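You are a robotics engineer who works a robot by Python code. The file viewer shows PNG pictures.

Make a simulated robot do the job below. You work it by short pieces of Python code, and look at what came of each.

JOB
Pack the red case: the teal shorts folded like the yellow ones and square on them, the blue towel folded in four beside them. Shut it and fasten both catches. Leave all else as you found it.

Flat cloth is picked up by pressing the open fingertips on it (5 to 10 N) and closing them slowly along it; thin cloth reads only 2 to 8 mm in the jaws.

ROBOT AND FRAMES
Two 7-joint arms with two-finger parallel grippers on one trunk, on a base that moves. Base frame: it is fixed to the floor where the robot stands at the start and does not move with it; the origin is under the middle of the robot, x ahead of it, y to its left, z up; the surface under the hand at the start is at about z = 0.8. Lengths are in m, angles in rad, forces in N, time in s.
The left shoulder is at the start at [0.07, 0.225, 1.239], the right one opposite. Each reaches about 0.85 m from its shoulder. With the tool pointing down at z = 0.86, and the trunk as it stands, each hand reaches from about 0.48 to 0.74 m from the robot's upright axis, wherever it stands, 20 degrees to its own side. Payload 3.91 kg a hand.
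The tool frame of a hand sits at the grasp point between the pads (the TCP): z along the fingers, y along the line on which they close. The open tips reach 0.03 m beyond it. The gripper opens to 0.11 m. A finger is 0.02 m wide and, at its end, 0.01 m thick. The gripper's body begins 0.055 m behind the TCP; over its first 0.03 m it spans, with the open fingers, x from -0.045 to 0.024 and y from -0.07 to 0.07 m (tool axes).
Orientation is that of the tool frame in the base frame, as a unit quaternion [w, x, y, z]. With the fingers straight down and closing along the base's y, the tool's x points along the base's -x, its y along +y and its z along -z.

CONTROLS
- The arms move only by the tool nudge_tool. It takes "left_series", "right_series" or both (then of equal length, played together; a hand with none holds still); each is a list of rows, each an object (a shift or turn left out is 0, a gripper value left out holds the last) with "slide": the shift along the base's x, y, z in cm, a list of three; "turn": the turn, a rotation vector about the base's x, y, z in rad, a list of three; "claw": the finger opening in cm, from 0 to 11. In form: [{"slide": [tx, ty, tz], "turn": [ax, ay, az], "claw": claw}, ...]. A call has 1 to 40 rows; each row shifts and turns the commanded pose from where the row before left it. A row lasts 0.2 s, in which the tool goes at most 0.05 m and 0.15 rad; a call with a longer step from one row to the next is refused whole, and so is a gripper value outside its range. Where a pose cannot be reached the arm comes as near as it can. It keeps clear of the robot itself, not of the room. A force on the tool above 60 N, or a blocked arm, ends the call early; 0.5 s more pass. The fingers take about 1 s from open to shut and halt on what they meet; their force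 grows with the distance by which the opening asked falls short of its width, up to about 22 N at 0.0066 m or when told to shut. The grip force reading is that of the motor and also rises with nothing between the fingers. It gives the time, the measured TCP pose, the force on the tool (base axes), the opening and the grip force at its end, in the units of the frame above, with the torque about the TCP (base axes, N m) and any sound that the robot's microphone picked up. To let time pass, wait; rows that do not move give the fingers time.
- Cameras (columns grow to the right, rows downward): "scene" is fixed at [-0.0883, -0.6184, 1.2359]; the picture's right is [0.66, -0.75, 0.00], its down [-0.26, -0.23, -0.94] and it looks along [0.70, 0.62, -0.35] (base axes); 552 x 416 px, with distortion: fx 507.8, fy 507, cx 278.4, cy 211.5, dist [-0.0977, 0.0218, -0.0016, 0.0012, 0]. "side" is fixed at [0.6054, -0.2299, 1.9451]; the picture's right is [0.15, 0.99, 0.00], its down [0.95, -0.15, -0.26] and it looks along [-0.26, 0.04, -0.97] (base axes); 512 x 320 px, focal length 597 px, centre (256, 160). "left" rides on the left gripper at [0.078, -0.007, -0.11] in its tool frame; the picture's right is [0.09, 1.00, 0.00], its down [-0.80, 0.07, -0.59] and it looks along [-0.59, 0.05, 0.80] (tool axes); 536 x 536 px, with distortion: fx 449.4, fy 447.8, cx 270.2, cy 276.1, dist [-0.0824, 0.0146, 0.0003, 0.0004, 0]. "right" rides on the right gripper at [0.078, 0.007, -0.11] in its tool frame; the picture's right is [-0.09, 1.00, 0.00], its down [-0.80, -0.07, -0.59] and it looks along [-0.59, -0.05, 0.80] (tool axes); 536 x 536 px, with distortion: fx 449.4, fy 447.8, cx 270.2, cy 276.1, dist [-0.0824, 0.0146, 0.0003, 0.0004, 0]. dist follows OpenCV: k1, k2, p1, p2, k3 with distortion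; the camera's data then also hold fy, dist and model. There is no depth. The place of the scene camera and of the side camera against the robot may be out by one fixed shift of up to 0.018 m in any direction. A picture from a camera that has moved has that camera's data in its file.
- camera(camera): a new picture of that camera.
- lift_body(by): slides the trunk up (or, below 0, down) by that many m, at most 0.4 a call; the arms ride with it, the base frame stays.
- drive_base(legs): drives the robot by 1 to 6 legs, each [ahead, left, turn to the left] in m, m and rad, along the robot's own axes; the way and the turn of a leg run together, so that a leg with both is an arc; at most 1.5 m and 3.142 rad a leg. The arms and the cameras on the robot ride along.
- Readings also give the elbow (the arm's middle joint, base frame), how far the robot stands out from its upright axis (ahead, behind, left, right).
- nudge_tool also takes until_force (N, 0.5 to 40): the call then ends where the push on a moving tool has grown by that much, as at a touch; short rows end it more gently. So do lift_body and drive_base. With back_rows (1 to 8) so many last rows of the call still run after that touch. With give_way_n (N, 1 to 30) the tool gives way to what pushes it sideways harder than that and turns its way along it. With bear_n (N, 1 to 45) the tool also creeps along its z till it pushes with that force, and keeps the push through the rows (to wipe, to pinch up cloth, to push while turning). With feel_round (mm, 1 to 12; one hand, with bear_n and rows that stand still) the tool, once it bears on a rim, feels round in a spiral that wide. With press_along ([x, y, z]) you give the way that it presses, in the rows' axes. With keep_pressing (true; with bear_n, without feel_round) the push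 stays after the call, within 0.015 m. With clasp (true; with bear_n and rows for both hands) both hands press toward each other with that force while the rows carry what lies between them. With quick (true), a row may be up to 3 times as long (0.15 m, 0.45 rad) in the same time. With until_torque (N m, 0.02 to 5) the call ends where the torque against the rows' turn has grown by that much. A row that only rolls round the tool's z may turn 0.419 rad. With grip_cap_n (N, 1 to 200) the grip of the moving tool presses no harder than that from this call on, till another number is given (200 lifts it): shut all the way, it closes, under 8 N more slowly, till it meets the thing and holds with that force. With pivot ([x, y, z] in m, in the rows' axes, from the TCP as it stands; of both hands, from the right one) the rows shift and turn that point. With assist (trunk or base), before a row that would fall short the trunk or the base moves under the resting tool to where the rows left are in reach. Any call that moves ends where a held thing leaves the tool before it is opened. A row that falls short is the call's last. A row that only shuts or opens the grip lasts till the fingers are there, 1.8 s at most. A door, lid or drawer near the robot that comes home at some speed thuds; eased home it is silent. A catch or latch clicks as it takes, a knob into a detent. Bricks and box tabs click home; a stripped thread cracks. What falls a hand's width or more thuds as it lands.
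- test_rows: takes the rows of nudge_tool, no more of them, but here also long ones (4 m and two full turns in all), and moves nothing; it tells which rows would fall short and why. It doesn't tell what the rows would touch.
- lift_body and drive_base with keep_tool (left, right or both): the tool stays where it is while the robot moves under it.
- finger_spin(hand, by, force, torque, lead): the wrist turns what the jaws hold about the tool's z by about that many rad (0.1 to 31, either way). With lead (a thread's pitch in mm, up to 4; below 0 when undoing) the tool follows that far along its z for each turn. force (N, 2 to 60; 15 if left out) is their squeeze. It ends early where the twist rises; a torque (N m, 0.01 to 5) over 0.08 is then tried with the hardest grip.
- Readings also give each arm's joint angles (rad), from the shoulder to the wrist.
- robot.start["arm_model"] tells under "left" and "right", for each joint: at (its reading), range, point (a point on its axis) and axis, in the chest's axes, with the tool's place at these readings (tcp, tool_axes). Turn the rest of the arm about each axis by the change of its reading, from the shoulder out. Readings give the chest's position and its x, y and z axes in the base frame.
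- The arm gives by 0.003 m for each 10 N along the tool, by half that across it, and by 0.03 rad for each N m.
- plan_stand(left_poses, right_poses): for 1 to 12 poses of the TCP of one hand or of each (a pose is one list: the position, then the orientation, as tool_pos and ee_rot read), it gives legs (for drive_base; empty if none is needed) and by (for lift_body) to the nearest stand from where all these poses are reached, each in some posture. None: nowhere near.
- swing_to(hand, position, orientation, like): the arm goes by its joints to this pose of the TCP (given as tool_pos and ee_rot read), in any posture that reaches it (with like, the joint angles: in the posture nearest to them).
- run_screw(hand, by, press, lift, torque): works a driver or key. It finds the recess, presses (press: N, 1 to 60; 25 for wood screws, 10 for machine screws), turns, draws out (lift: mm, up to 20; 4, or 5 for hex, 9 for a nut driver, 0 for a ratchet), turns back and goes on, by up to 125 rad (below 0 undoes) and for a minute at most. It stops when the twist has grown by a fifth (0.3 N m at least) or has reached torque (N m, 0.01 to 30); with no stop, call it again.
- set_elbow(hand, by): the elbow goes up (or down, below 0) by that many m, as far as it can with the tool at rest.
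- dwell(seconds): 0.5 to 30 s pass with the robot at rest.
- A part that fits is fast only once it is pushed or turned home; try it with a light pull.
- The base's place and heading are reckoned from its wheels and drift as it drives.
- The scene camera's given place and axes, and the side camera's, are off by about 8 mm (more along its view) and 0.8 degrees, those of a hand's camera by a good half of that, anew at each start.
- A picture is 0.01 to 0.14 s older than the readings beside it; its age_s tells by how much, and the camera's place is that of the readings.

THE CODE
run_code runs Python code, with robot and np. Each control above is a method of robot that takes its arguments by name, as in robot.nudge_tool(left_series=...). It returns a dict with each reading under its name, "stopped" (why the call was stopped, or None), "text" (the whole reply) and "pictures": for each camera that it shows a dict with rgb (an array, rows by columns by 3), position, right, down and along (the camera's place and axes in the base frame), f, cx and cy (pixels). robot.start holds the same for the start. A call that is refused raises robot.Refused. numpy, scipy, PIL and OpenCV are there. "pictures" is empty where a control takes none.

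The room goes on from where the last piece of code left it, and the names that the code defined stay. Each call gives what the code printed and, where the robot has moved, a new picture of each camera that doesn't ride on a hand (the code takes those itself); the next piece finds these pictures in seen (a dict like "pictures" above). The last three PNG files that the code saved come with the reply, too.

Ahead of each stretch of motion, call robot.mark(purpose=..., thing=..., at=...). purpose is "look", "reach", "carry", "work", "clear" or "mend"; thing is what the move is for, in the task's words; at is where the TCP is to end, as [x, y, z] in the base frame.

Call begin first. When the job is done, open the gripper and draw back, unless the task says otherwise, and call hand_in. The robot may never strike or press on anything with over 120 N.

Request:
begin()

```text
The code runs in /workdir/runs/start0.
time: 0.0
left_tool_pos: [0.3079, 0.0009, 1.0582]
left_ee_rot: [-0.001, 0.0, 1.0, 0.001]
left_force: [0.0, 0.0, 0.0]
left_moment: [0.0, 0.0, 0.0]
left_gripper_width: 0.11
left_gripper_force: 0.1
left_joint angles: [2.602, 0.12, -2.119, 2.239, -0.635, 0.59, -2.595]
left_elbow: [0.233, 0.244, 1.491]
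right_tool_pos: [0.3595, -0.4106, 1.0708]
right_ee_rot: [0.0, 0.0, 1.0, 0.001]
right_force: [0.0, 0.0, 0.0]
right_moment: [0.0, 0.0, 0.0]
right_gripper_width: 0.11
right_gripper_force: 0.1
right_joint angles: [0.068, 2.162, -0.098, 2.121, -1.22, 0.485, 2.157]
right_elbow: [0.078, -0.475, 1.405]
trunk travel left (down, up): [-0.734, 0.206]
robot x, y, heading: [-0.0001, 0.0032, 0.0]
stands out: [0.41, 0.26, 0.32, 0.56]
chest position: [0.0034, -0.0022, 1.2388]
chest axes: [[1.0, 0.0, -0.0028], [0.0, 1.0, 0.0018], [0.0028, -0.0018, 1.0]]
at 0 s; pictures: scene, side
```

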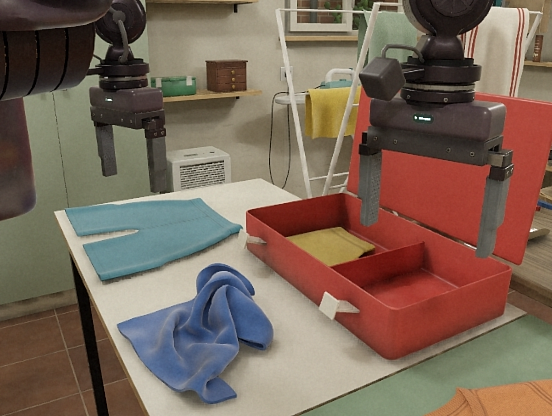

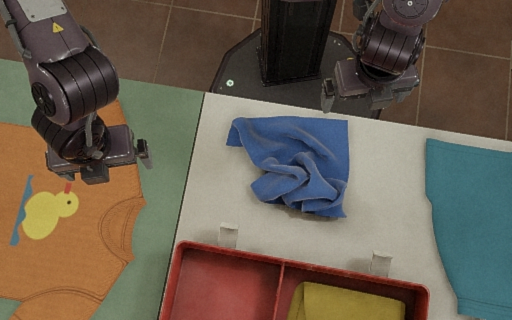

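```python
from PIL import Image
import cv2, json
print(robot.start.keys())
print(robot.start['text'])
P={}
for c in ['scene','side','left','right']:
    r=robot.camera(camera=c)
    P[c]=r['pictures'][c]
    print(c,{k:v for k,v in P[c].items() if k!='rgb'})
def save(p,name,s=2,crop=None):
    im=Image.fromarray(p['rgb'] if isinstance(p,dict) else p)
    if crop: im=im.crop(crop)
    im=im.resize((int(im.width*s),int(im.height*s)),Image.LANCZOS); im.save(name)
save(P['left'],'l.png');save(P['right'],'r.png');save(P['scene'],'sc.png',2.5)
save(P['side'],'sd.png',2.5)
print(robot.start['arm_model'])
```

```text
dict_keys(['stopped', 'text', 'time', 'left_tool_pos', 'left_ee_rot', 'left_force', 'left_moment', 'left_gripper_width', 'left_gripper_force', 'left_joint angles', 'left_elbow', 'right_tool_pos', 'right_ee_rot', 'right_force', 'right_moment', 'right_gripper_width', 'right_gripper_force', 'right_joint angles', 'right_elbow', 'trunk travel left (down, up)', 'robot x, y, heading', 'stands out', 'chest position', 'chest axes', 'pictures', 'arm_model'])
time: 0.0
left_tool_pos: [0.3079, 0.0009, 1.0582]
left_ee_rot: [-0.001, 0.0, 1.0, 0.001]
left_force: [0.0, 0.0, 0.0]
left_moment: [0.0, 0.0, 0.0]
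left_gripper_width: 0.11
left_gripper_force: 0.1
left_joint angles: [2.602, 0.12, -2.119, 2.239, -0.635, 0.59, -2.595]
left_elbow: [0.233, 0.244, 1.491]
right_tool_pos: [0.3595, -0.4106, 1.0708]
right_ee_rot: [0.0, 0.0, 1.0, 0.001]
right_force: [0.0, 0.0, 0.0]
right_moment: [0.0, 0.0, 0.0]
right_gripper_width: 0.11
right_gripper_force: 0.1
right_joint angles: [0.068, 2.162, -0.098, 2.121, -1.22, 0.485, 2.157]
right_elbow: [0.078, -0.475, 1.405]
trunk travel left (down, up): [-0.734, 0.206]
robot x, y, heading: [-0.0001, 0.0032, 0.0]
stands out: [0.41, 0.26, 0.32, 0.56]
chest position: [0.0034, -0.0022, 1.2388]
chest axes: [[1.0, 0.0, -0.0028], [0.0, 1.0, 0.0018], [0.0028, -0.0018, 1.0]]
scene {'position': array([-0.0883, -0.6184,  1.2359]), 'right': array([ 0.6623, -0.7492,  0.    ]), 'down': array([-0.2621, -0.2317, -0.9368]), 'along': array([ 0.7019,  0.6205, -0.3498]), 'f': 507.8, 'cx': 278.4, 'cy': 211.5, 'fy': 507.0, 'dist': array([-0.0977,  0.0218, -0.0016,  0.0012,  0.    ]), 'model': 'radial', 'age_s': 0.116}
side {'position': array([ 0.6054, -0.2299,  1.9451]), 'right': array([0.1514, 0.9885, 0.    ]), 'down': array([ 0.9542, -0.1461, -0.261 ]), 'along': array([-0.258 ,  0.0395, -0.9653]), 'f': 597.1, 'cx': 256.0, 'cy': 160.0, 'age_s': 0.086}
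left {'position': array([ 0.2296, -0.0059,  1.1679]), 'right': array([-0.0878,  0.9962,  0.0029]), 'down': array([0.8022, 0.069 , 0.5931]), 'along': array([ 0.5907,  0.0544, -0.8051]), 'f': 449.4, 'cx': 270.2, 'cy': 276.1, 'fy': 447.8, 'dist': array([-0.0824,  0.0146,  0.0003,  0.0004,  0.    ]), 'model': 'radial', 'age_s': 0.038}
right {'position': array([ 0.2804, -0.4045,  1.1809]), 'right': array([0.088 , 0.9961, 0.0041]), 'down': array([ 0.8017, -0.0733,  0.5932]), 'along': array([ 0.5913, -0.0489, -0.805 ]), 'f': 449.4, 'cx': 270.2, 'cy': 276.1, 'fy': 447.8, 'dist': array([-0.0824,  0.0146,  0.0003,  0.0004,  0.    ]), 'model': 'radial', 'age_s': 0.032}
{'left': {'at': [2.60176, 0.12043, -2.11831, 2.23873, -0.6353, 0.5894, -2.59583], 'range': [[-1.15192, 2.96706], [-0.40143, 2.56563], [-2.56563, 2.56563], [0.03491, 2.51327], [-1.46608, 1.46608], [-2.00713, 2.00713], [-3.00197, 3.00197]], 'point': [[0.0666, 0.1572, 0.0001], [0.0666, 0.2272, 0.0], [0.1123, 0.2382, 0.0767], [0.229, 0.2468, 0.2523], [0.2653, 0.027, 0.0734], [0.3012, 0.0052, 0.0113], [0.3015, 0.0051, -0.0437]], 'axis': [[0.0, -1.0, 0.0018], [-0.8592, 0.0009, 0.5117], [-0.508, -0.1217, -0.8527], [0.7016, 0.5159, -0.4915], [-0.7083, 0.4297, -0.56], [0.5185, 0.8551, 0.0002], [-0.0044, 0.0024, 1.0]], 'slides': [False, False, False, False, False, False, False], 'tcp': [0.3021, 0.0047, -0.1787], 'tool_axes': [[-1.0, -0.0006, -0.0044], [-0.0006, 1.0, -0.0025], [0.0044, -0.0024, -1.0]]}, 'right': {'at': [0.06894, 2.16159, -0.09844, 2.12023, -1.22051, 0.48555, 2.15688], 'range': [[-1.15192, 2.96706], [-0.40143, 2.56563], [-2.56563, 2.56563], [0.03491, 2.51327], [-1.46608, 1.46608], [-2.00713, 2.00713], [-3.00197, 3.00197]], 'point': [[0.0666, -0.1528, 0.0007], [0.0666, -0.2228, 0.0008], [0.063, -0.2974, 0.0509],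 [0.0746, -0.4727, 0.1677], [0.333, -0.3773, 0.0918], [0.3527, -0.4065, 0.0256], [0.3529, -0.4066, -0.0294]], 'axis': [[0.0, -1.0, 0.0018], [-0.9974, -0.0001, -0.0716], [-0.0399, -0.8295, 0.5571], [0.0388, 0.5558, 0.8304], [0.4873, -0.736, 0.4699], [0.8327, 0.5537, 0.0036], [0.005, -0.0011, -1.0]], 'slides': [False, False, False, False, False, False, False], 'tcp': [0.3536, -0.4067, -0.1644], 'tool_axes': [[-1.0, -0.0007, -0.005], [-0.0007, 1.0, -0.0011], [0.005, -0.0011, -1.0]]}}
at 0 s; pictures: r.png, sc.png, sd.png
```

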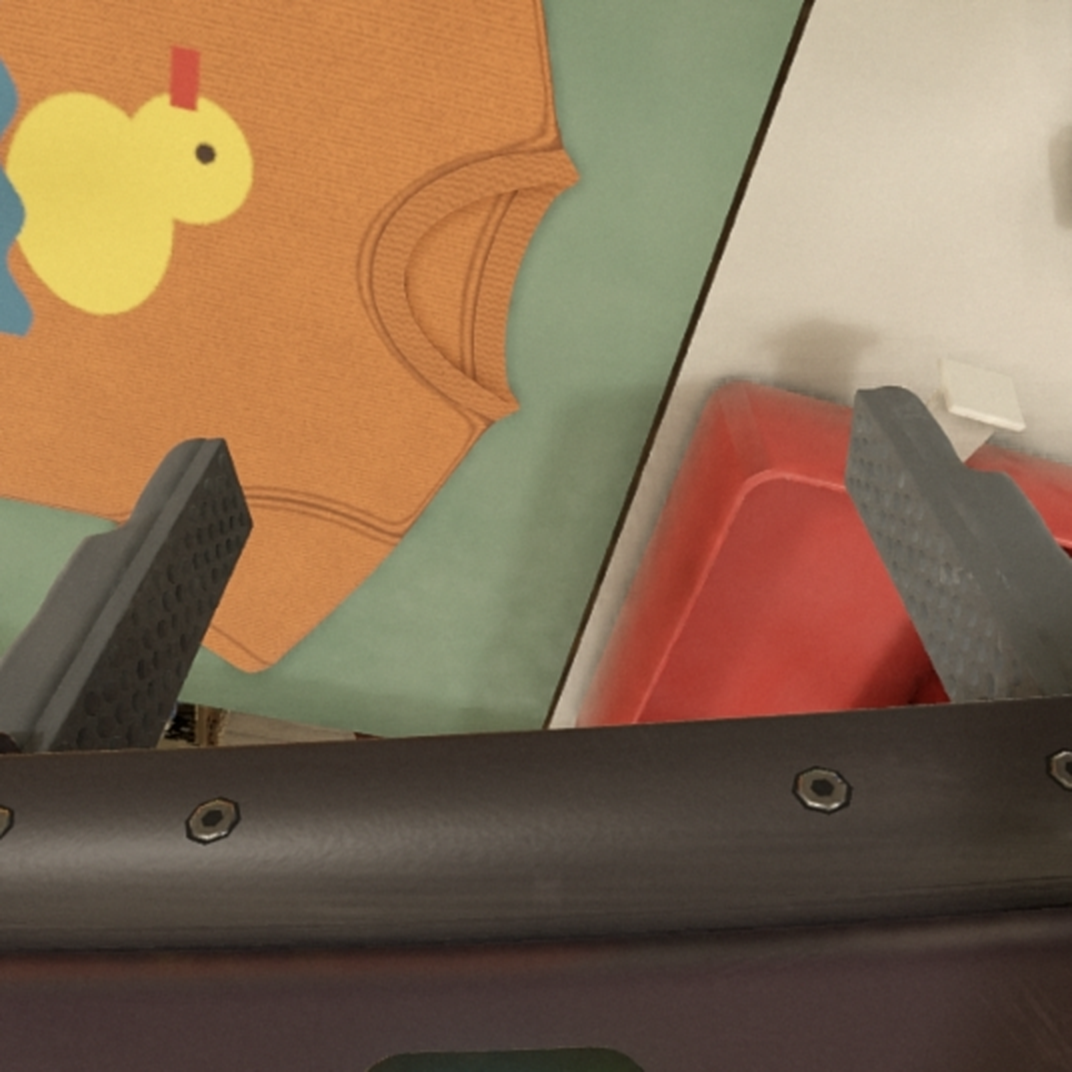

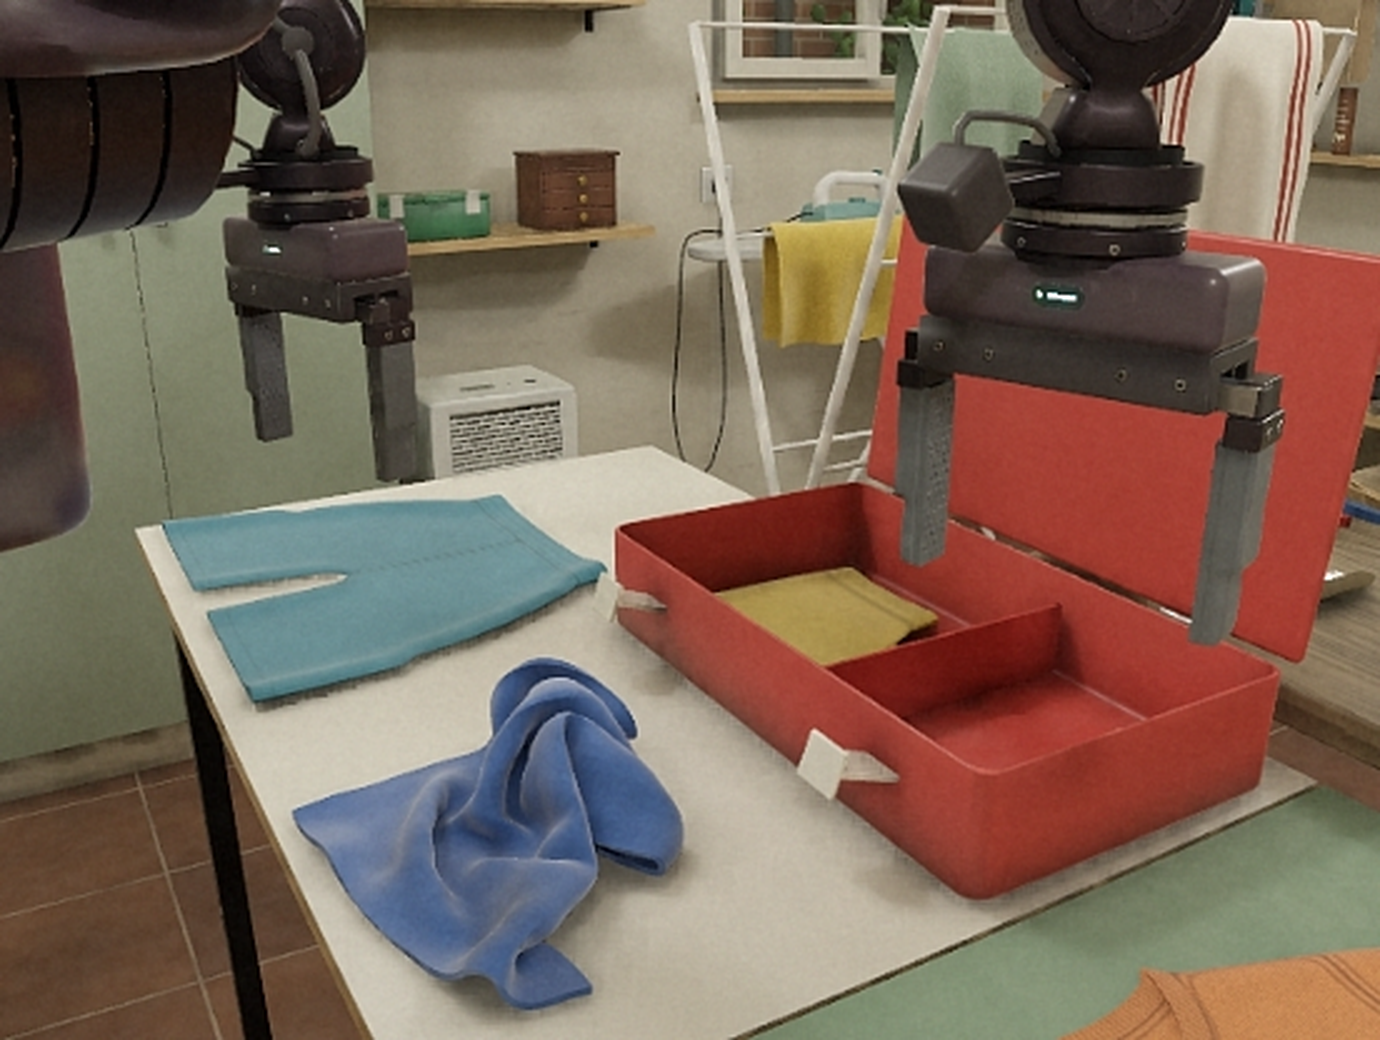

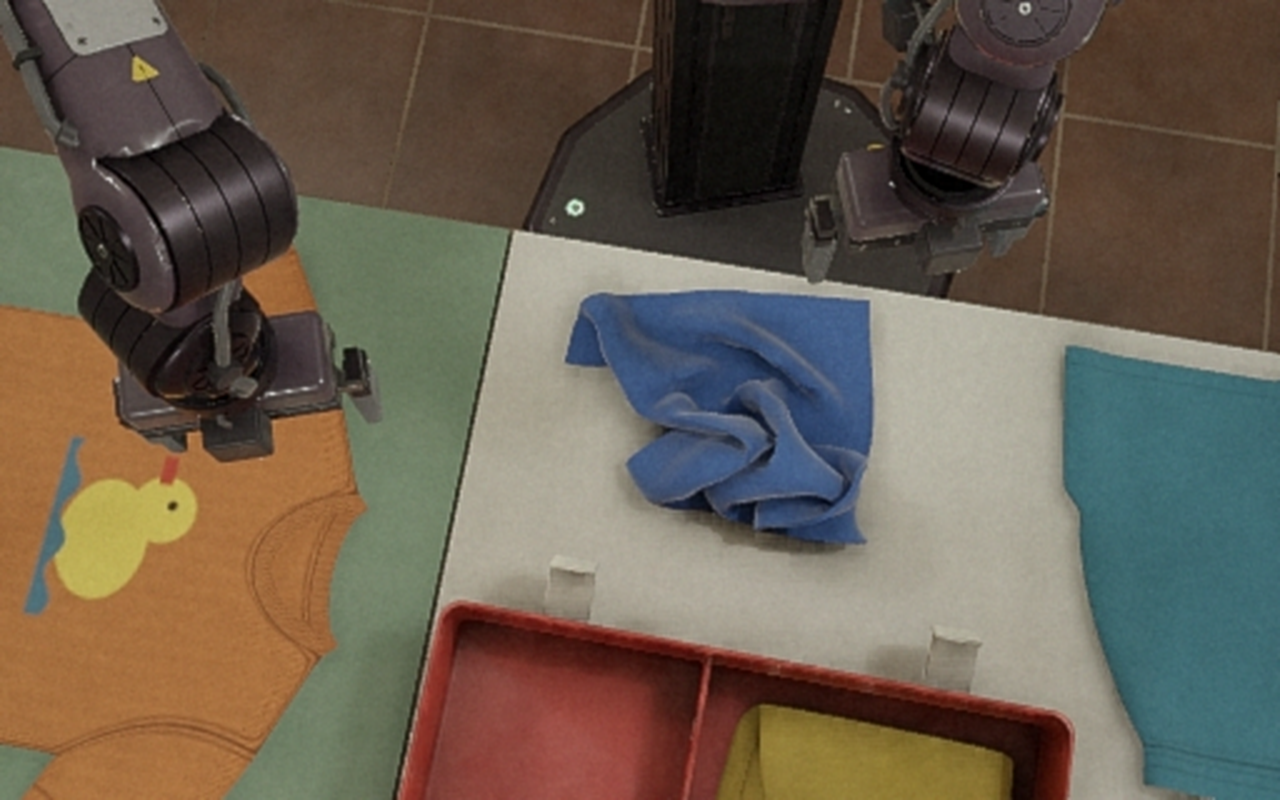

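View /workdir/runs/start0/l.png

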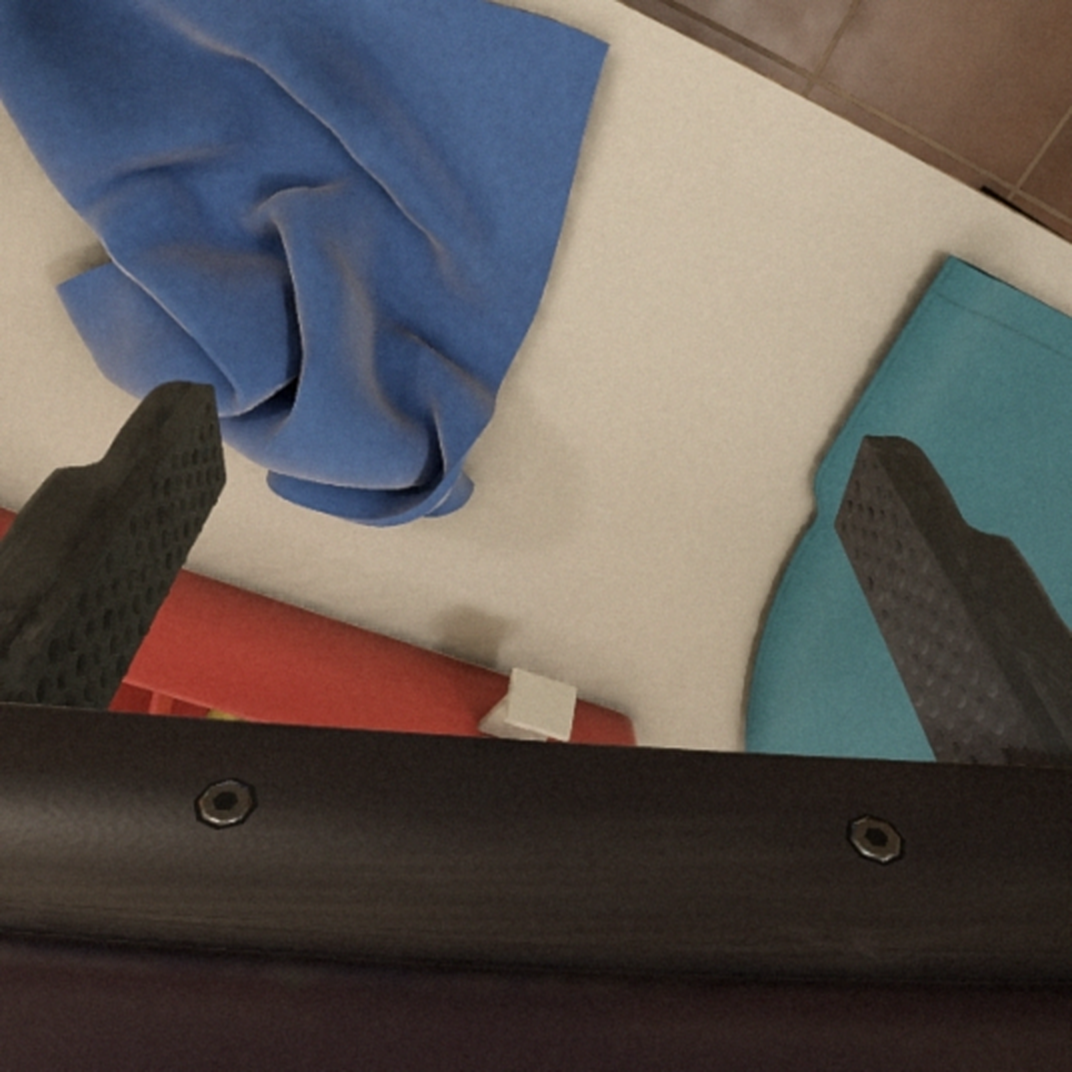

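```python
from PIL import ImageDraw
def K(p): return np.array([[p['f'],0,p['cx']],[0,p.get('fy',p['f']),p['cy']],[0,0,1.]])
def Rm(p): return np.array([p['right'],p['down'],p['along']])
def ray(p,u,v):
    d=np.array(p.get('dist',np.zeros(5)),float)
    x=cv2.undistortPoints(np.array([[[u,v]]],float),K(p),d)[0,0]
    r=Rm(p).T@np.array([x[0],x[1],1.]); return r/np.linalg.norm(r)
def bp(p,u,v,z):
    r=ray(p,u,v); o=np.array(p['position']); return o+r*(z-o[2])/r[2]
def proj(p,X):
    X=np.atleast_2d(np.array(X,float)); c=(X-p['position'])@Rm(p).T
    x=c[:,0]/c[:,2]; y=c[:,1]/c[:,2]
    k1,k2,p1,p2,k3=p.get('dist',np.zeros(5)); r2=x*x+y*y
    f=1+k1*r2+k2*r2**2+k3*r2**3
    xd=x*f+2*p1*x*y+p2*(r2+2*x*x); yd=y*f+p1*(r2+2*y*y)+2*p2*x*y
    o=np.stack([p['f']*xd+p['cx'],p.get('fy',p['f'])*yd+p['cy']],1)
    o[(c[:,2]<=0.01)|(r2>2.0)]=-1e4
    return o
def tri(obs):
    A=np.zeros((3,3));b=np.zeros(3);L=[]
    for p,u,v in obs:
        r=ray(p,u,v);M=np.eye(3)-np.outer(r,r);A+=M;b+=M@p['position'];L.append((M,p['position']))
    X=np.linalg.solve(A,b); return X.round(4),[round(float(np.linalg.norm(M@(X-o))),4) for M,o in L]
def ortho(p,z,x0,x1,y0,y1,res=0.001,grid=0.05):
    # up = +x, left = +y
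    xs=np.arange(x1,x0,-res); ys=np.arange(y1,y0,-res)
    XX,YY=np.meshgrid(xs,ys,indexing='ij')
    uv=proj(p,np.stack([XX.ravel(),YY.ravel(),np.full(XX.size,z)],1)).astype(np.float32)
    im=cv2.remap(p['rgb'],uv[:,0].reshape(XX.shape),uv[:,1].reshape(XX.shape),cv2.INTER_CUBIC)
    im=Image.fromarray(im); d=ImageDraw.Draw(im,'RGBA')
    if grid:
        for x in np.arange(np.ceil(x0/grid)*grid,x1,grid):
            r=(x1-x)/res; d.line([(0,r),(im.width,r)],fill=(255,255,255,70)); d.text((2,r),f'{x:.2f}',fill=(255,255,0,255))
        for y in np.arange(np.ceil(y0/grid)*grid,y1,grid):
            c=(y1-y)/res; d.line([(c,0),(c,im.height)],fill=(255,255,255,70)); d.text((c,2),f'{y:.2f}',fill=(255,255,0,255))
    return im
sc,sd,L,R=P['scene'],P['side'],P['left'],P['right']
print('towel corner', tri([(sc,293/2.5,812/2.5),(sd,869/2.5,300/2.5),(L,609/2,45/2)]))
print('shorts hem', tri([(sc,254/2.5,700/2.5),(sd,1067/2.5,347/2.5),(L,950/2,256/2)]))
print('towel corner2', tri([(sc,592/2.5,992/2.5),(sd,566/2.5,362/2.5)]))
print('case rim FL', tri([(sc,617/2.5,527/2.5),(sd,1068/2.5,718/2.5)]))
print('case rim FR', tri([(sc,985/2.5,772/2.5),(sd,450/2.5,607/2.5),(R,755/2,475/2)]))
print('divider front', tri([(sc,828/2.5,670/2.5),(sd,708/2.5,658/2.5)]))
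ortho(sc,0.8,0.1,0.95,-0.6,0.7).save('a.png')
ortho(sd,0.8,0.1,0.95,-0.6,0.7).save('b.png')
ortho(L,0.8,0.1,0.95,-0.6,0.7).save('c.png')
```

```text
towel corner (array([0.2533, 0.0184, 0.7969]), [0.0059, 0.0107, 0.0149])
shorts hem (array([0.3152, 0.1664, 0.8024]), [0.0092, 0.0085, 0.0158])
towel corner2 (array([ 0.2588, -0.2384,  0.794 ]), [0.002, 0.002])
case rim FL (array([0.5948, 0.0742, 0.8755]), [0.002, 0.002])
case rim FR (array([ 0.4571, -0.342 ,  0.8838]), [0.0083, 0.0054, 0.0109])
divider front (array([ 0.5202, -0.1779,  0.8598]), [0.0138, 0.0138])
at 0 s; pictures: a.png, b.png, c.png
```

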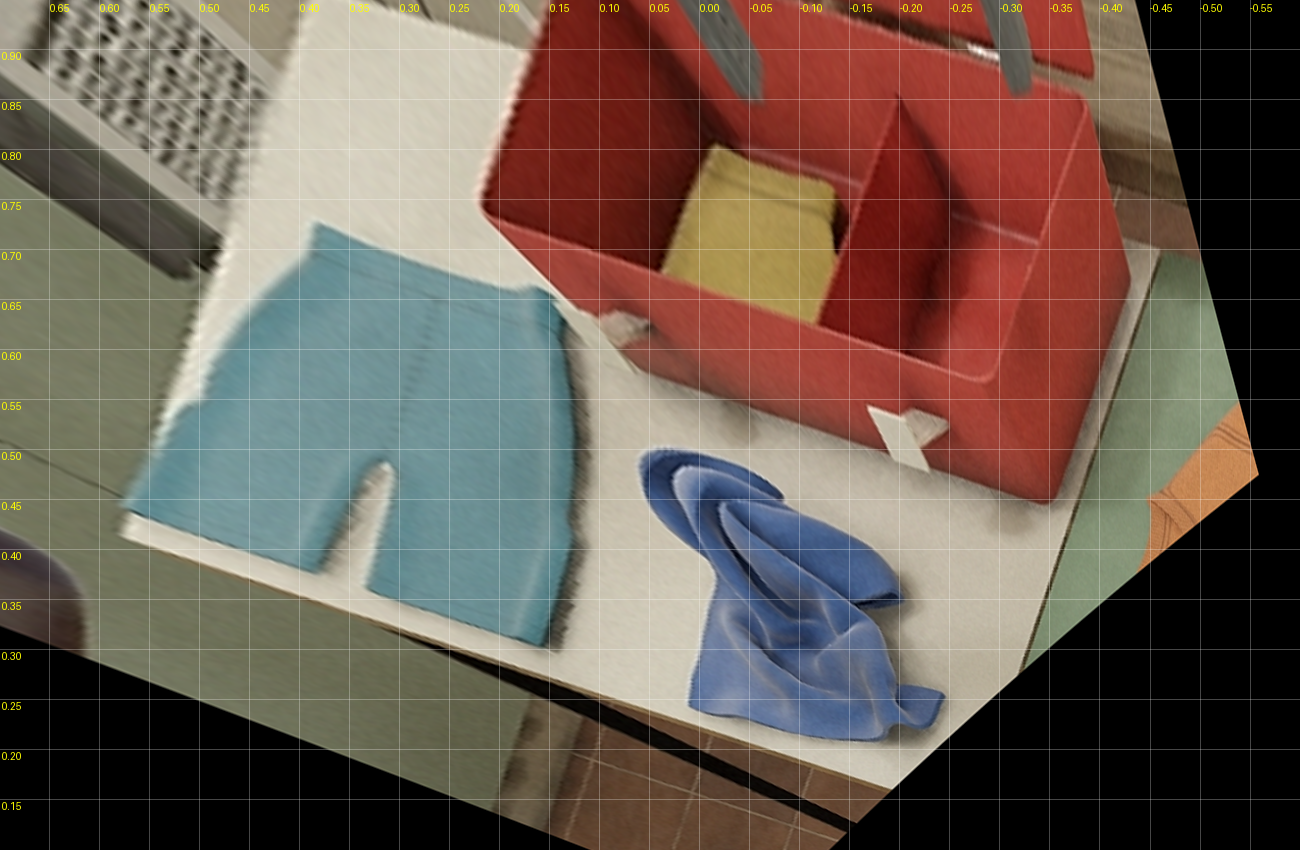

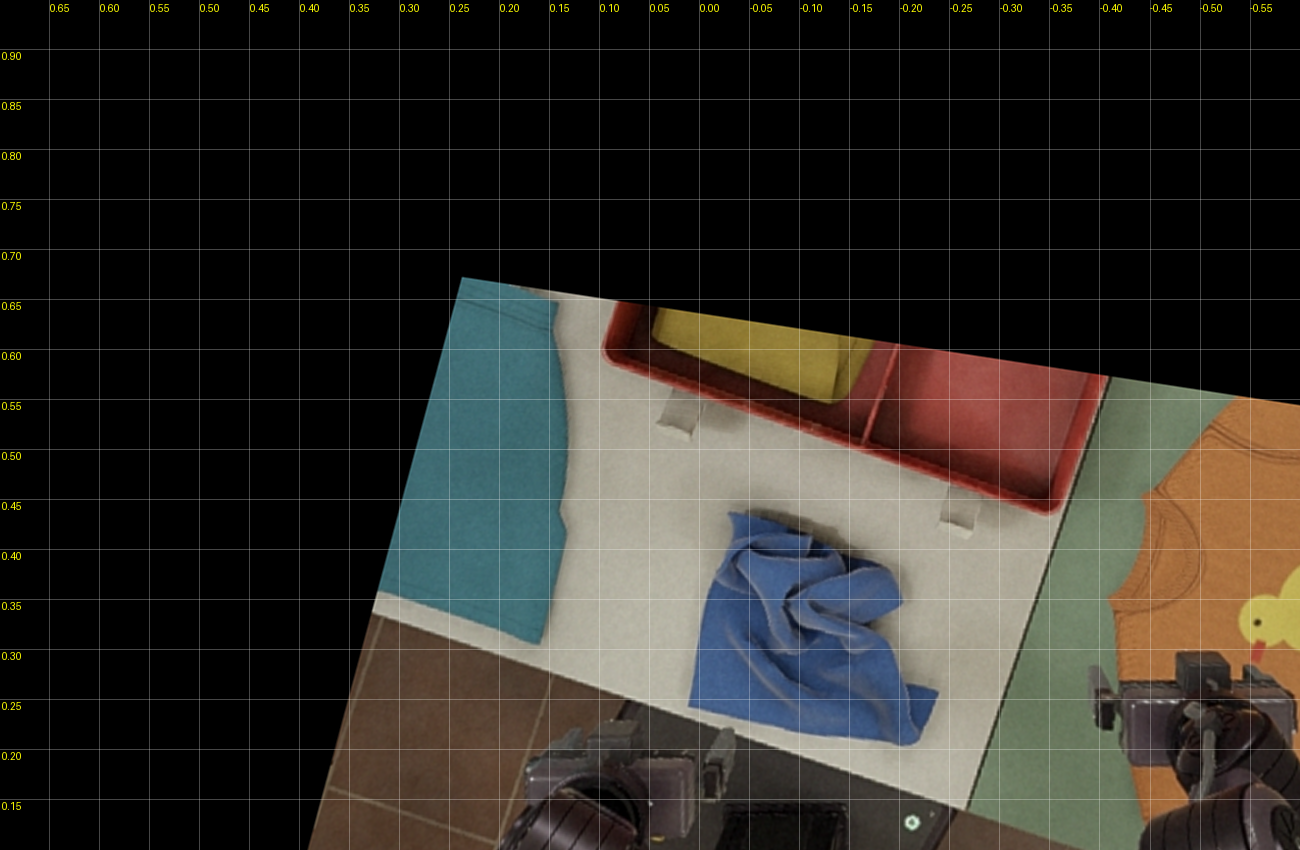

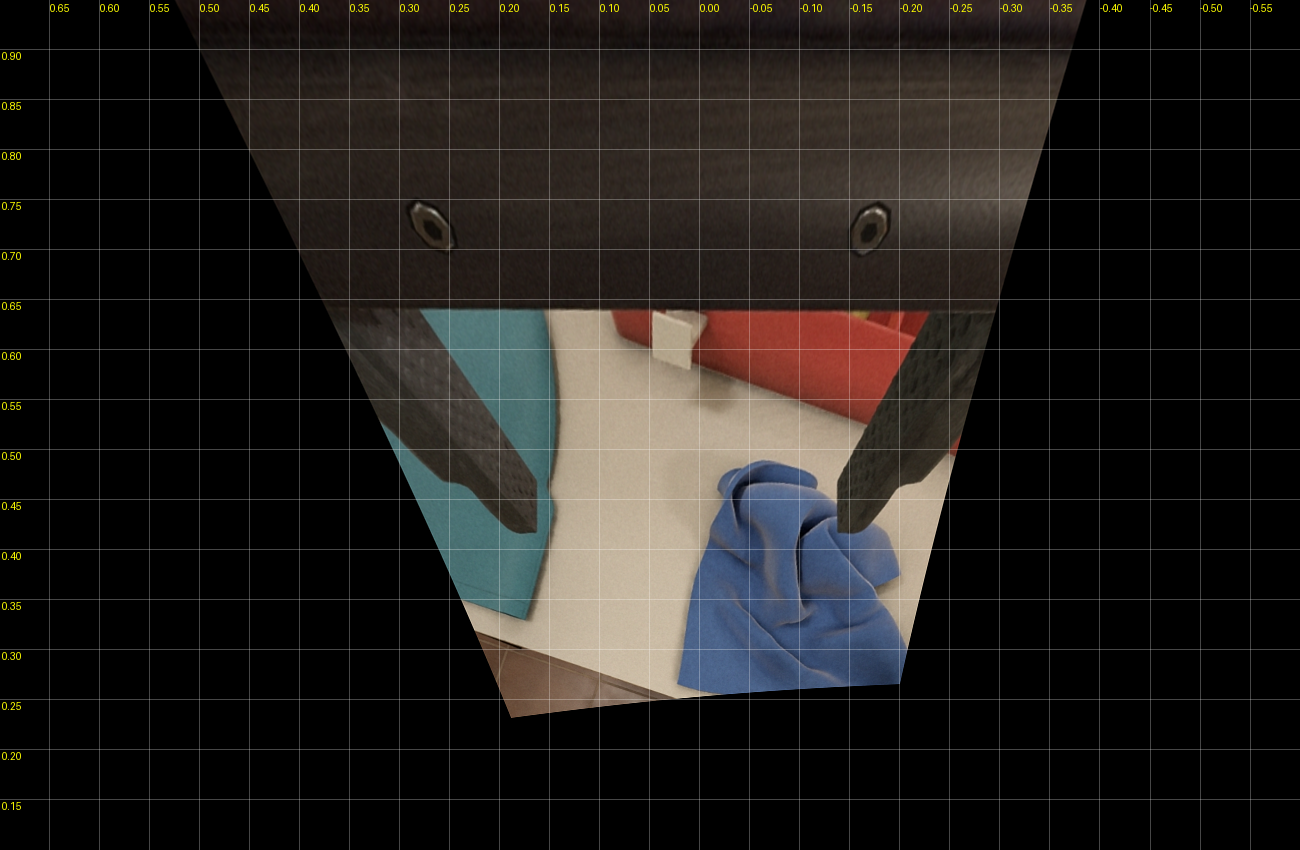

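```python
from scipy.spatial.transform import Rotation as Ro
from scipy.optimize import least_squares
AM=robot.start['arm_model']
def fk(hand,q):
    m=AM[hand]; Rr=np.eye(3); t=np.zeros(3); pts=[]
    for i in range(7):
        a=np.array(m['axis'][i]);a/=np.linalg.norm(a); p=np.array(m['point'][i])
        pts.append(Rr@p+t)
        Ri=Ro.from_rotvec(a*(q[i]-m['at'][i])).as_matrix()
        t=t+Rr@(p-Ri@p); Rr=Rr@Ri
    return Rr@np.array(m['tcp'])+t, Rr@np.array(m['tool_axes']).T, np.array(pts)
def ik(hand,pos,Rt,q0=None,tries=6):
    m=AM[hand]; lo,hi=np.array(m['range']).T; lo=lo+0.04;hi=hi-0.04
    rng=np.random.default_rng(0); best=None
    for k in range(tries):
        s=np.clip(np.array(q0 if (q0 is not None) else m['at']),lo+1e-3,hi-1e-3) if k==0 else rng.uniform(lo,hi)
        def f(q):
            p,Rq,_=fk(hand,q); return np.r_[p-pos,0.3*Ro.from_matrix(Rq@Rt.T).as_rotvec()]
        r=least_squares(f,s,bounds=(lo,hi),max_nfev=60); e=np.linalg.norm(r.fun)
        if best is None or e<best[0]: best=(e,r.x)
        if e<1e-3:break
    return best
RD=np.diag([-1.,1,-1])
def Rz(a): return Ro.from_rotvec([0,0,a]).as_matrix()
for h in ['left','right']:
    print(np.round(fk(h,AM[h]['at'])[2],3))
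save(sc,'a.png',6,(230,180,450,340))
ortho(sd,0.2,-0.45,0.45,-0.6,0.6).save('b.png')
ortho(sc,0.0,-0.3,2.5,-0.6,2.8,res=0.003,grid=0.2).save('c.png')
```

```text
[[ 0.067  0.157  0.   ]
 [ 0.067  0.227  0.   ]
 [ 0.112  0.238  0.077]
 [ 0.229  0.247  0.252]
 [ 0.265  0.027  0.073]
 [ 0.301  0.005  0.011]
 [ 0.302  0.005 -0.044]]
[[ 0.067 -0.153  0.001]
 [ 0.067 -0.223  0.001]
 [ 0.063 -0.297  0.051]
 [ 0.075 -0.473  0.168]
 [ 0.333 -0.377  0.092]
 [ 0.353 -0.406  0.026]
 [ 0.353 -0.407 -0.029]]
at 0 s; pictures: a.png, b.png, c.png
```

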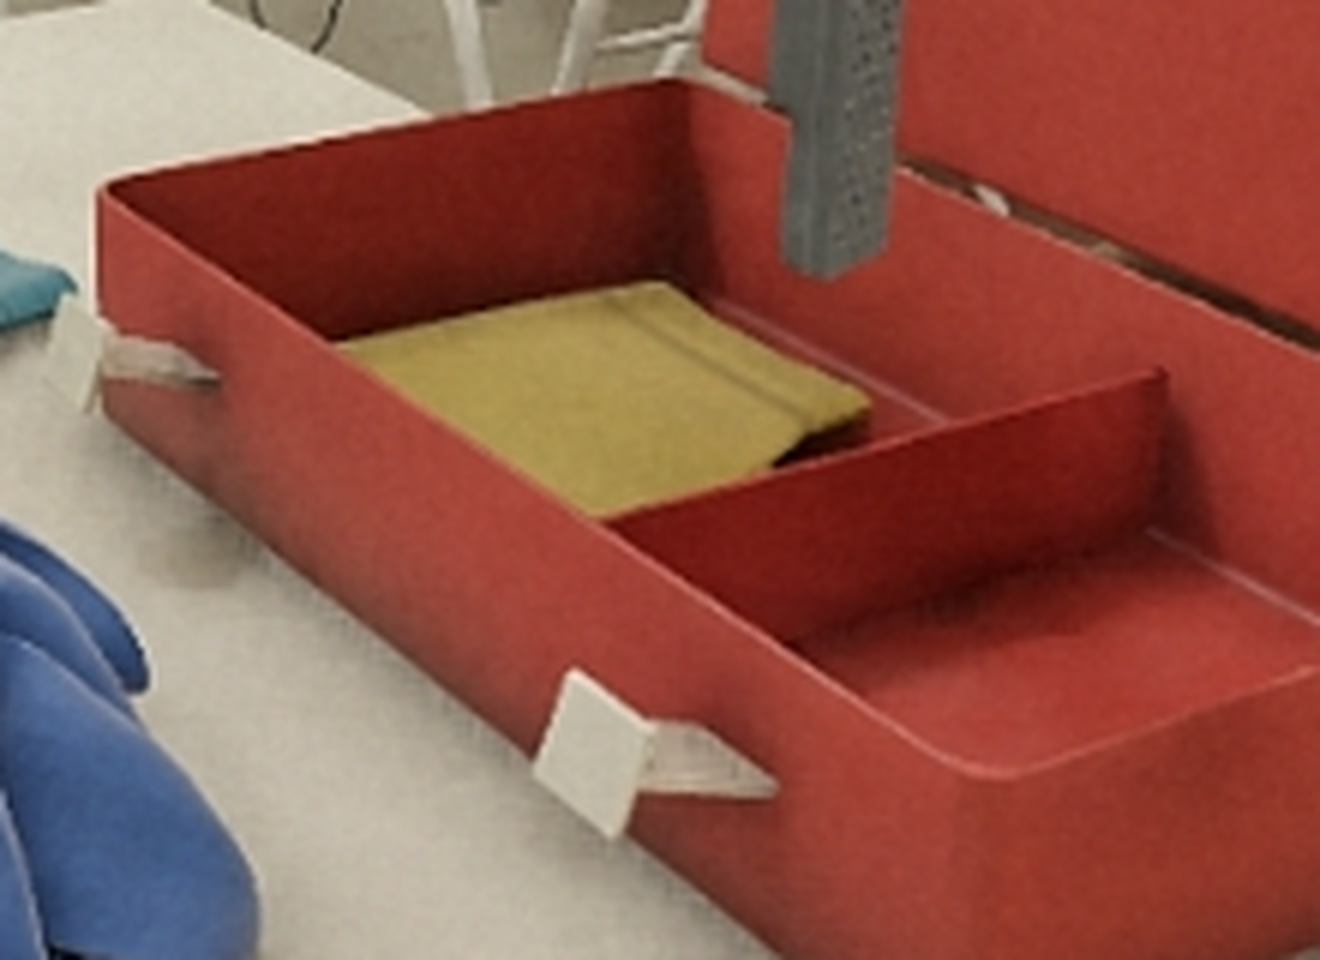

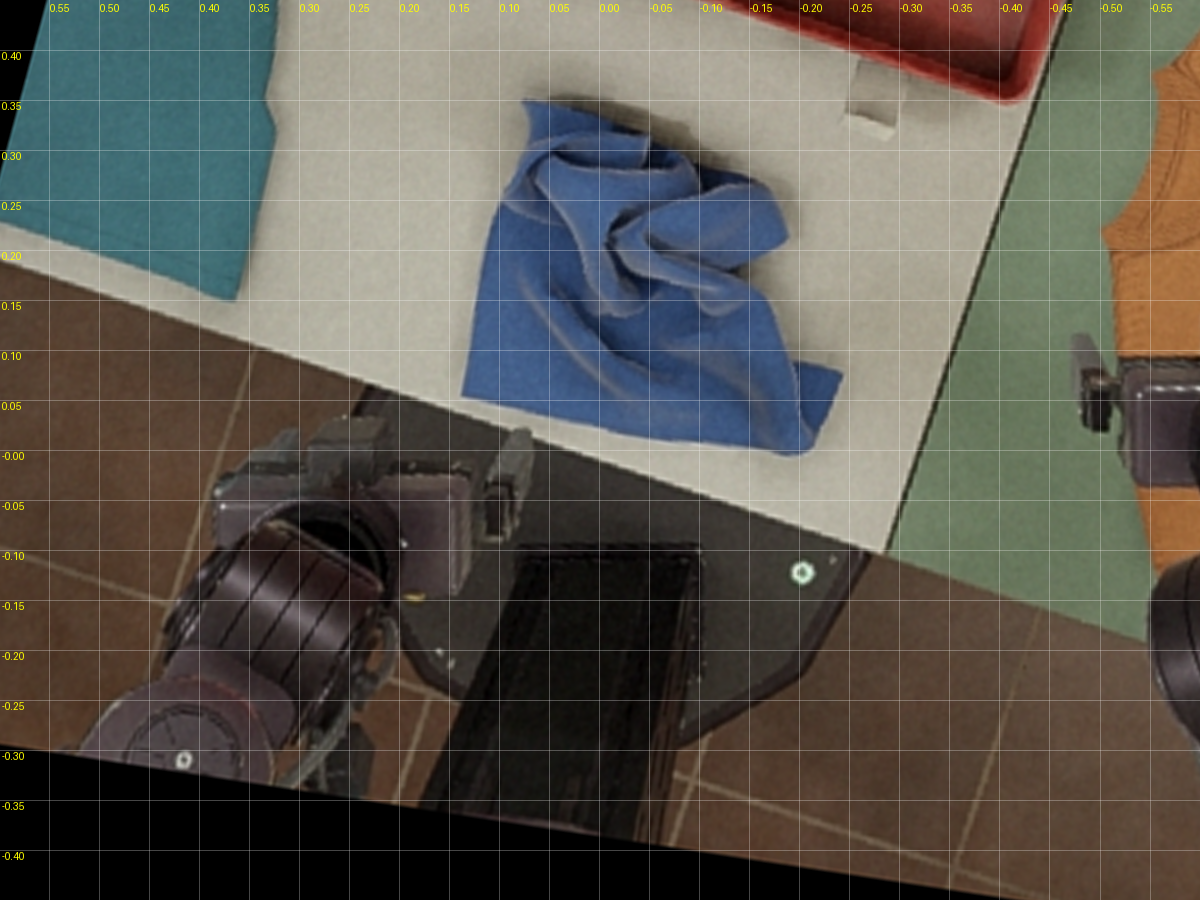

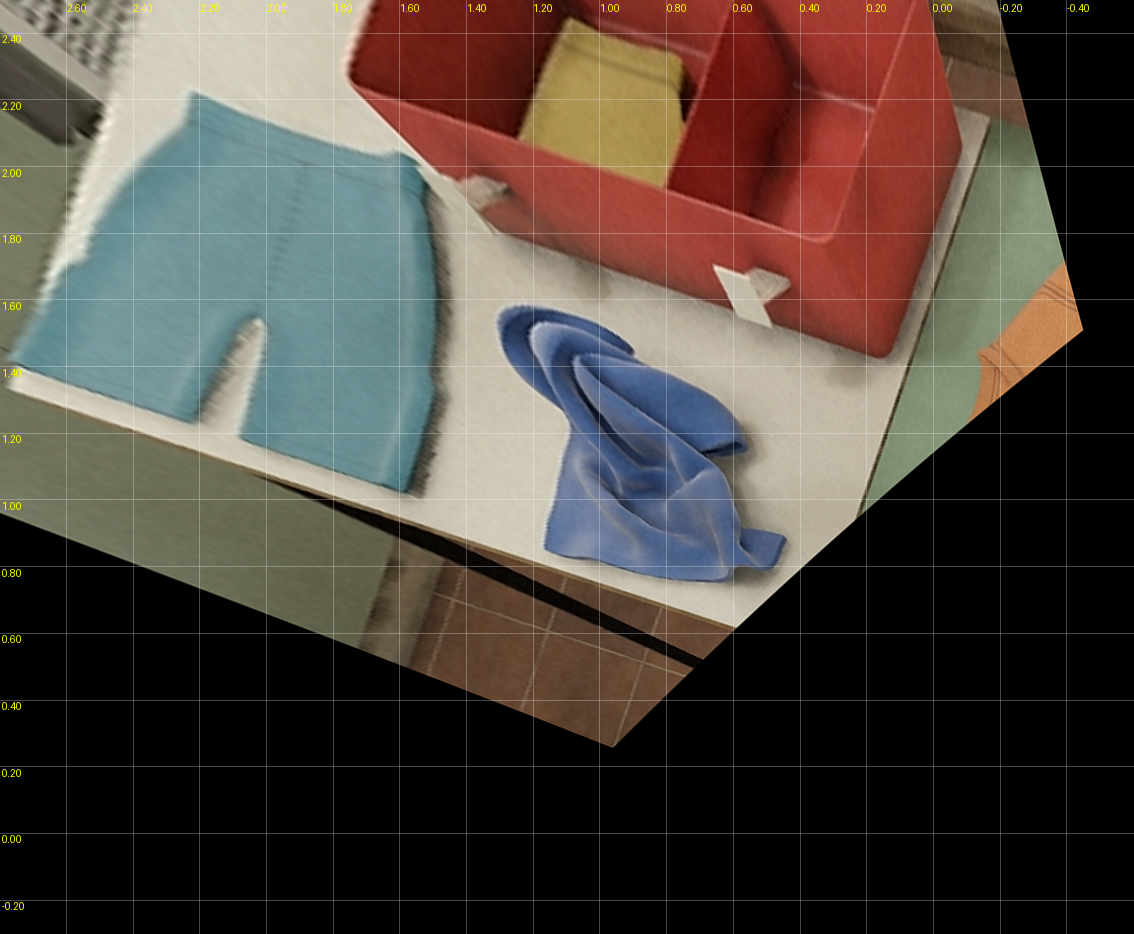

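```python
import time
t0=time.time()
def reachmap(hand,zrel,Rt):
    print(hand,'zrel',zrel)
    ys=np.arange(0.5,-0.41,-0.1)
    print('     '+' '.join(f'{y:4.1f}' for y in ys))
    for x in np.arange(0.8,0.19,-0.075):
        s=''
        for y in ys:
            e,q=ik(hand,np.array([x,y,zrel]),Rt,tries=2)
            s+='   # ' if e<2e-3 else '   . '
        print(f'{x:.2f}',s)
reachmap('left',0.83-1.239,RD)
print(time.time()-t0)
reachmap('left',0.83-1.14,RD)
print(time.time()-t0)
```

```text
left zrel -0.40900000000000014
      0.5  0.4  0.3  0.2  0.1  0.0 -0.1 -0.2 -0.3 -0.4
0.80    .    .    .    .    .    .    .    .    .    . 
0.73    .    .    .    .    .    .    .    .    .    . 
0.65    .    .    .    #    .    .    .    .    .    . 
0.58    #    .    .    #    #    .    .    .    .    . 
0.50    #    .    .    #    .    #    .    .    .    . 
0.43    .    #    .    .    #    #    #    .    .    . 
0.35    .    #    .    #    .    .    .    .    .    . 
0.28    #    #    #    #    .    .    #    .    .    . 
0.20    #    #    #    #    #    #    #    .    .    . 
12.347695112228394
left zrel -0.30999999999999994
      0.5  0.4  0.3  0.2  0.1  0.0 -0.1 -0.2 -0.3 -0.4
0.80    .    .    .    .    .    .    .    .    .    . 
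0.73    .    .    .    .    .    .    .    .    .    . 
0.65    .    #    #    #    .    .    .    .    .    . 
0.58    #    #    #    .    .    #    .    .    .    . 
0.50    #    #    #    .    #    .    .    .    .    . 
0.43    #    #    #    .    #    #    #    .    .    . 
0.35    #    .    .    #    #    #    .    .    .    . 
0.28    #    .    #    .    .    #    #    .    .    . 
0.20    #    #    .    .    .    #    #    .    .    . 
24.51725172996521
at 0 s; pictures: none, as the robot has not moved
```

```python
def rodr(a,th):
    Kx=np.array([[0,-a[2],a[1]],[a[2],0,-a[0]],[-a[1],a[0],0]])
    return np.eye(3)+np.sin(th)[:,None,None]*Kx+(1-np.cos(th))[:,None,None]*(Kx@Kx)
def fkb(hand,Q):
    m=AM[hand];N=len(Q);Rr=np.tile(np.eye(3),(N,1,1));t=np.zeros((N,3));pts=[];axs=[]
    for i in range(7):
        a=np.array(m['axis'][i]);a/=np.linalg.norm(a);p=np.array(m['point'][i])
        pts.append(Rr@p+t);axs.append(Rr@a)
        Ri=rodr(a,Q[:,i]-m['at'][i])
        t=t+np.einsum('nij,nj->ni',Rr,p-Ri@p);Rr=Rr@Ri
    return Rr@np.array(m['tcp'])+t,Rr@np.array(m['tool_axes']).T,np.stack(pts,1),np.stack(axs,1)
def ikb(hand,pos,Rt,Q=None,n=24,it=50,marg=0.05):
    lo,hi=np.array(AM[hand]['range']).T;lo=lo+marg;hi=hi-marg
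    if Q is None: Q=np.random.default_rng(1).uniform(lo,hi,(n,7))
    Q=np.atleast_2d(np.array(Q,float)).copy()
    for k in range(it):
        p,Rq,pts,ax=fkb(hand,Q)
        e=np.concatenate([pos-p,0.3*Ro.from_matrix(Rt@Rq.transpose(0,2,1)).as_rotvec()],1)
        J=np.concatenate([np.cross(ax,p[:,None]-pts),0.3*ax],2).transpose(0,2,1)
        for rep in range(2):
            dq=np.einsum('nji,nj->ni',J,np.linalg.solve(J@J.transpose(0,2,1)+4e-4*np.eye(6),e[...,None])[...,0])
            blk=((Q<=lo+1e-6)&(dq<0))|((Q>=hi-1e-6)&(dq>0))
            if not blk.any():break
            J=J*(~blk)[:,None,:]
        dq*=np.minimum(1,0.5/np.maximum(np.abs(dq).max(1),1e-9))[:,None]
        Q=np.clip(Q+dq,lo,hi)
    return np.linalg.norm(e,axis=1),Q
def reachmap(hand,zrel,Rt):
    print(hand,'zrel',round(zrel,3))
    ys=np.arange(0.6,-0.41,-0.1)
    print('     '+' '.join(f'{y:4.1f}' for y in ys))
    for x in np.arange(0.8,0.19,-0.05):
        s=''
        for y in ys:
            e,q=ikb(hand,np.array([x,y,zrel]),Rt)
            s+=f'{(e<2e-3).sum():4d} '
        print(f'{x:.2f}',s)
t0=time.time()
reachmap('left',0.83-1.239,RD)
reachmap('left',0.83-1.09,RD)
print(time.time()-t0)
```

```text
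left zrel -0.409
      0.6  0.5  0.4  0.3  0.2  0.1  0.0 -0.1 -0.2 -0.3 -0.4
0.80    0    0    0    0    0    0    0    0    0    0    0 
0.75    0    0    0    0    0    0    0    0    0    0    0 
0.70    0    0    0    0    0    0    0    0    0    0    0 
0.65    0    0    5   15   15    7    6    0    0    0    0 
0.60    0    7   14   15   15   13   15    0    0    0    0 
0.55    7   15   14   14   14   13   14    0    0    0    0 
0.50   14   15   15   15   13   13   13   13    0    0    0 
0.45   18   21   17   14   13   12   13   13    0    0    0 
0.40   22   20   17   16   13   11   14   13    0    0    0 
0.35   19   19   19   16   11   12    4    6    0    0    0 
0.30   19   19   19   16   12    3    4    5    5    0    0 
0.25   21   21   19   13   12    3    3    5    7    0    0 
0.20   20   21   17   12   11    7    7    5    6    0    0 
left zrel -0.26
      0.6  0.5  0.4  0.3  0.2  0.1  0.0 -0.1 -0.2 -0.3 -0.4
0.80    0    0    0    0    0    0    0    0    0    0    0 
0.75    0    0    0    0    0    0    0    0    0    0    0 
0.70    0    0    4    4    4    6    0    0    0    0    0 
0.65    0    4    6   13   14   14    6    0    0    0    0 
0.60    4   11    7    9    8    7   12    0    0    0    0 
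0.55    6   13   12   12    8    7    7    0    0    0    0 
0.50   18   16   13   12    8    7    7    8    0    0    0 
0.45   19   14   13   11   11    7    7    1    0    0    0 
0.40   16   15   15   11   11    0    1    1    0    0    0 
0.35   17   16   16   11    9    1    1    1    0    0    0 
0.30   17   16   16    8    0    1    1    1    0    0    0 
0.25   17   16   16    0    0    0    1    2    0    0    0 
0.20   16   16    0    0    0    0    2    1    0    0    0 
5.789532899856567
at 0 s; pictures: none, as the robot has not moved
```

```python
TH=np.radians(-18.0); O=np.array([0.16,-0.26])
def T2B(u,v,z=None):
    p=O+Rz(TH)[:2,:2]@np.array([u,v]); return p if z is None else np.r_[p,z]
def B2T(p):
    q=Rz(-TH)[:2,:2]@(np.array(p[:2])-O); return np.r_[q,p[2:]]
def segd(a,b,c,d):
    s=np.linspace(0,1,8)[:,None]
    A=a+(b-a)*s;Bq=c+(d-c)*s
    return np.linalg.norm(A[:,None]-Bq[None],axis=2).min()
def caps(hand,q):
    p,Rq,pts,_=fkb(hand,q[None]);p=p[0];Rq=Rq[0];pts=pts[0]
    return [(pts[1],pts[3],0.055),(pts[3],pts[4],0.05),(pts[4],pts[6],0.055),(pts[6],p-0.07*Rq[:,2],0.06)]
def armdist(ql,qr):
    return min(segd(a,b,c,d)-r-s for a,b,r in caps('left',ql) for c,d,s in caps('right',qr))
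def evalstand(u0,v0,th,zc,hemhand,verbose=False):
    res=[]
    for (hv,wv,z) in [(0.88,0.79,0.83),(0.68,0.68,0.98),(0.48,0.565,0.84)]:
        sol={}
        for hand in ['left','right']:
            u,v=(0.045,hv) if hand==hemhand else (0.335,wv)
            zz=z if hand==hemhand else 0.83+(z-0.83)*0.55
            p=Rz(-th)@np.array([u-u0,v-v0,zz-zc])
            Rt=Rz(-th)@RD
            e,Q=ikb(hand,p,Rt,n=16,it=35)
            if (e<2e-3).sum()==0: return -1-e.min()
            sol[hand]=Q[e<2e-3][:5]
        res.append(max(armdist(a,b) for a in sol['left'] for b in sol['right']))
    return min(res)
t0=time.time();out=[]
for th in [15,30,45]:
  for u0 in [-0.2,-0.27]:
    for v0 in [0.35,0.45,0.55]:
        out.append((round(evalstand(u0,v0,np.radians(th),1.24,'left'),3),th,u0,v0))
for th in [-15,-30,-45,-60]:
  for u0 in [-0.2,-0.27]:
    for v0 in [0.8,0.9,1.0]:
        out.append((round(evalstand(u0,v0,np.radians(th),1.24,'right'),3),th,u0,v0))
out.append((round(evalstand(0.19,1.14,np.radians(-90),1.24,'right'),3),-90))
for o in sorted(out,reverse=True):print(o)
print(time.time()-t0)
```

```text
(np.float64(0.17), 30, -0.2, 0.45)
(np.float64(0.17), -30, -0.2, 0.9)
(np.float64(0.17), -90)
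(np.float64(0.168), -60, -0.27, 1.0)
(np.float64(0.167), -45, -0.27, 0.9)
(np.float64(0.165), 45, -0.27, 0.45)
(np.float64(0.159), -60, -0.2, 1.0)
(np.float64(0.157), -45, -0.2, 0.9)
(np.float64(0.157), -60, -0.2, 0.9)
(np.float64(0.156), 45, -0.2, 0.45)
(np.float64(0.156), -30, -0.27, 0.8)
(np.float64(0.155), 30, -0.27, 0.55)
(np.float64(0.151), -30, -0.2, 0.8)
(np.float64(0.15), 30, -0.2, 0.55)
(np.float64(0.06), -60, -0.2, 0.8)
(np.float64(-1.002), -30, -0.27, 1.0)
(np.float64(-1.005), -15, -0.2, 0.8)
(np.float64(-1.006), 15, -0.2, 0.55)
(np.float64(-1.007), 45, -0.2, 0.55)
(np.float64(-1.007), -15, -0.27, 0.9)
(np.float64(-1.007), -45, -0.2, 0.8)
(np.float64(-1.011), -45, -0.2, 1.0)
(np.float64(-1.012), -15, -0.27, 1.0)
(np.float64(-1.014), -60, -0.27, 0.9)
(np.float64(-1.025), 45, -0.27, 0.55)
(np.float64(-1.026), -45, -0.27, 0.8)
(np.float64(-1.031), -30, -0.27, 0.9)
(np.float64(-1.049), -60, -0.27, 0.8)
(np.float64(-1.05), 45, -0.2, 0.35)
(np.float64(-1.05), -15, -0.27, 0.8)
(np.float64(-1.055), 15, -0.27, 0.55)
(np.float64(-1.059), 30, -0.27, 0.45)
(np.float64(-1.071), -15, -0.2, 1.0)
(np.float64(-1.09), -30, -0.2, 1.0)
(np.float64(-1.092), -45, -0.27, 1.0)
(np.float64(-1.093), 30, -0.2, 0.35)
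(np.float64(-1.097), 45, -0.27, 0.35)
(np.float64(-1.101), -15, -0.2, 0.9)
(np.float64(-1.102), 15, -0.2, 0.45)
(np.float64(-1.111), 30, -0.27, 0.35)
(np.float64(-1.12), 15, -0.27, 0.45)
(np.float64(-1.17), 15, -0.2, 0.35)
(np.float64(-1.19), 15, -0.27, 0.35)
3.5307512283325195
at 0 s; pictures: none, as the robot has not moved
```

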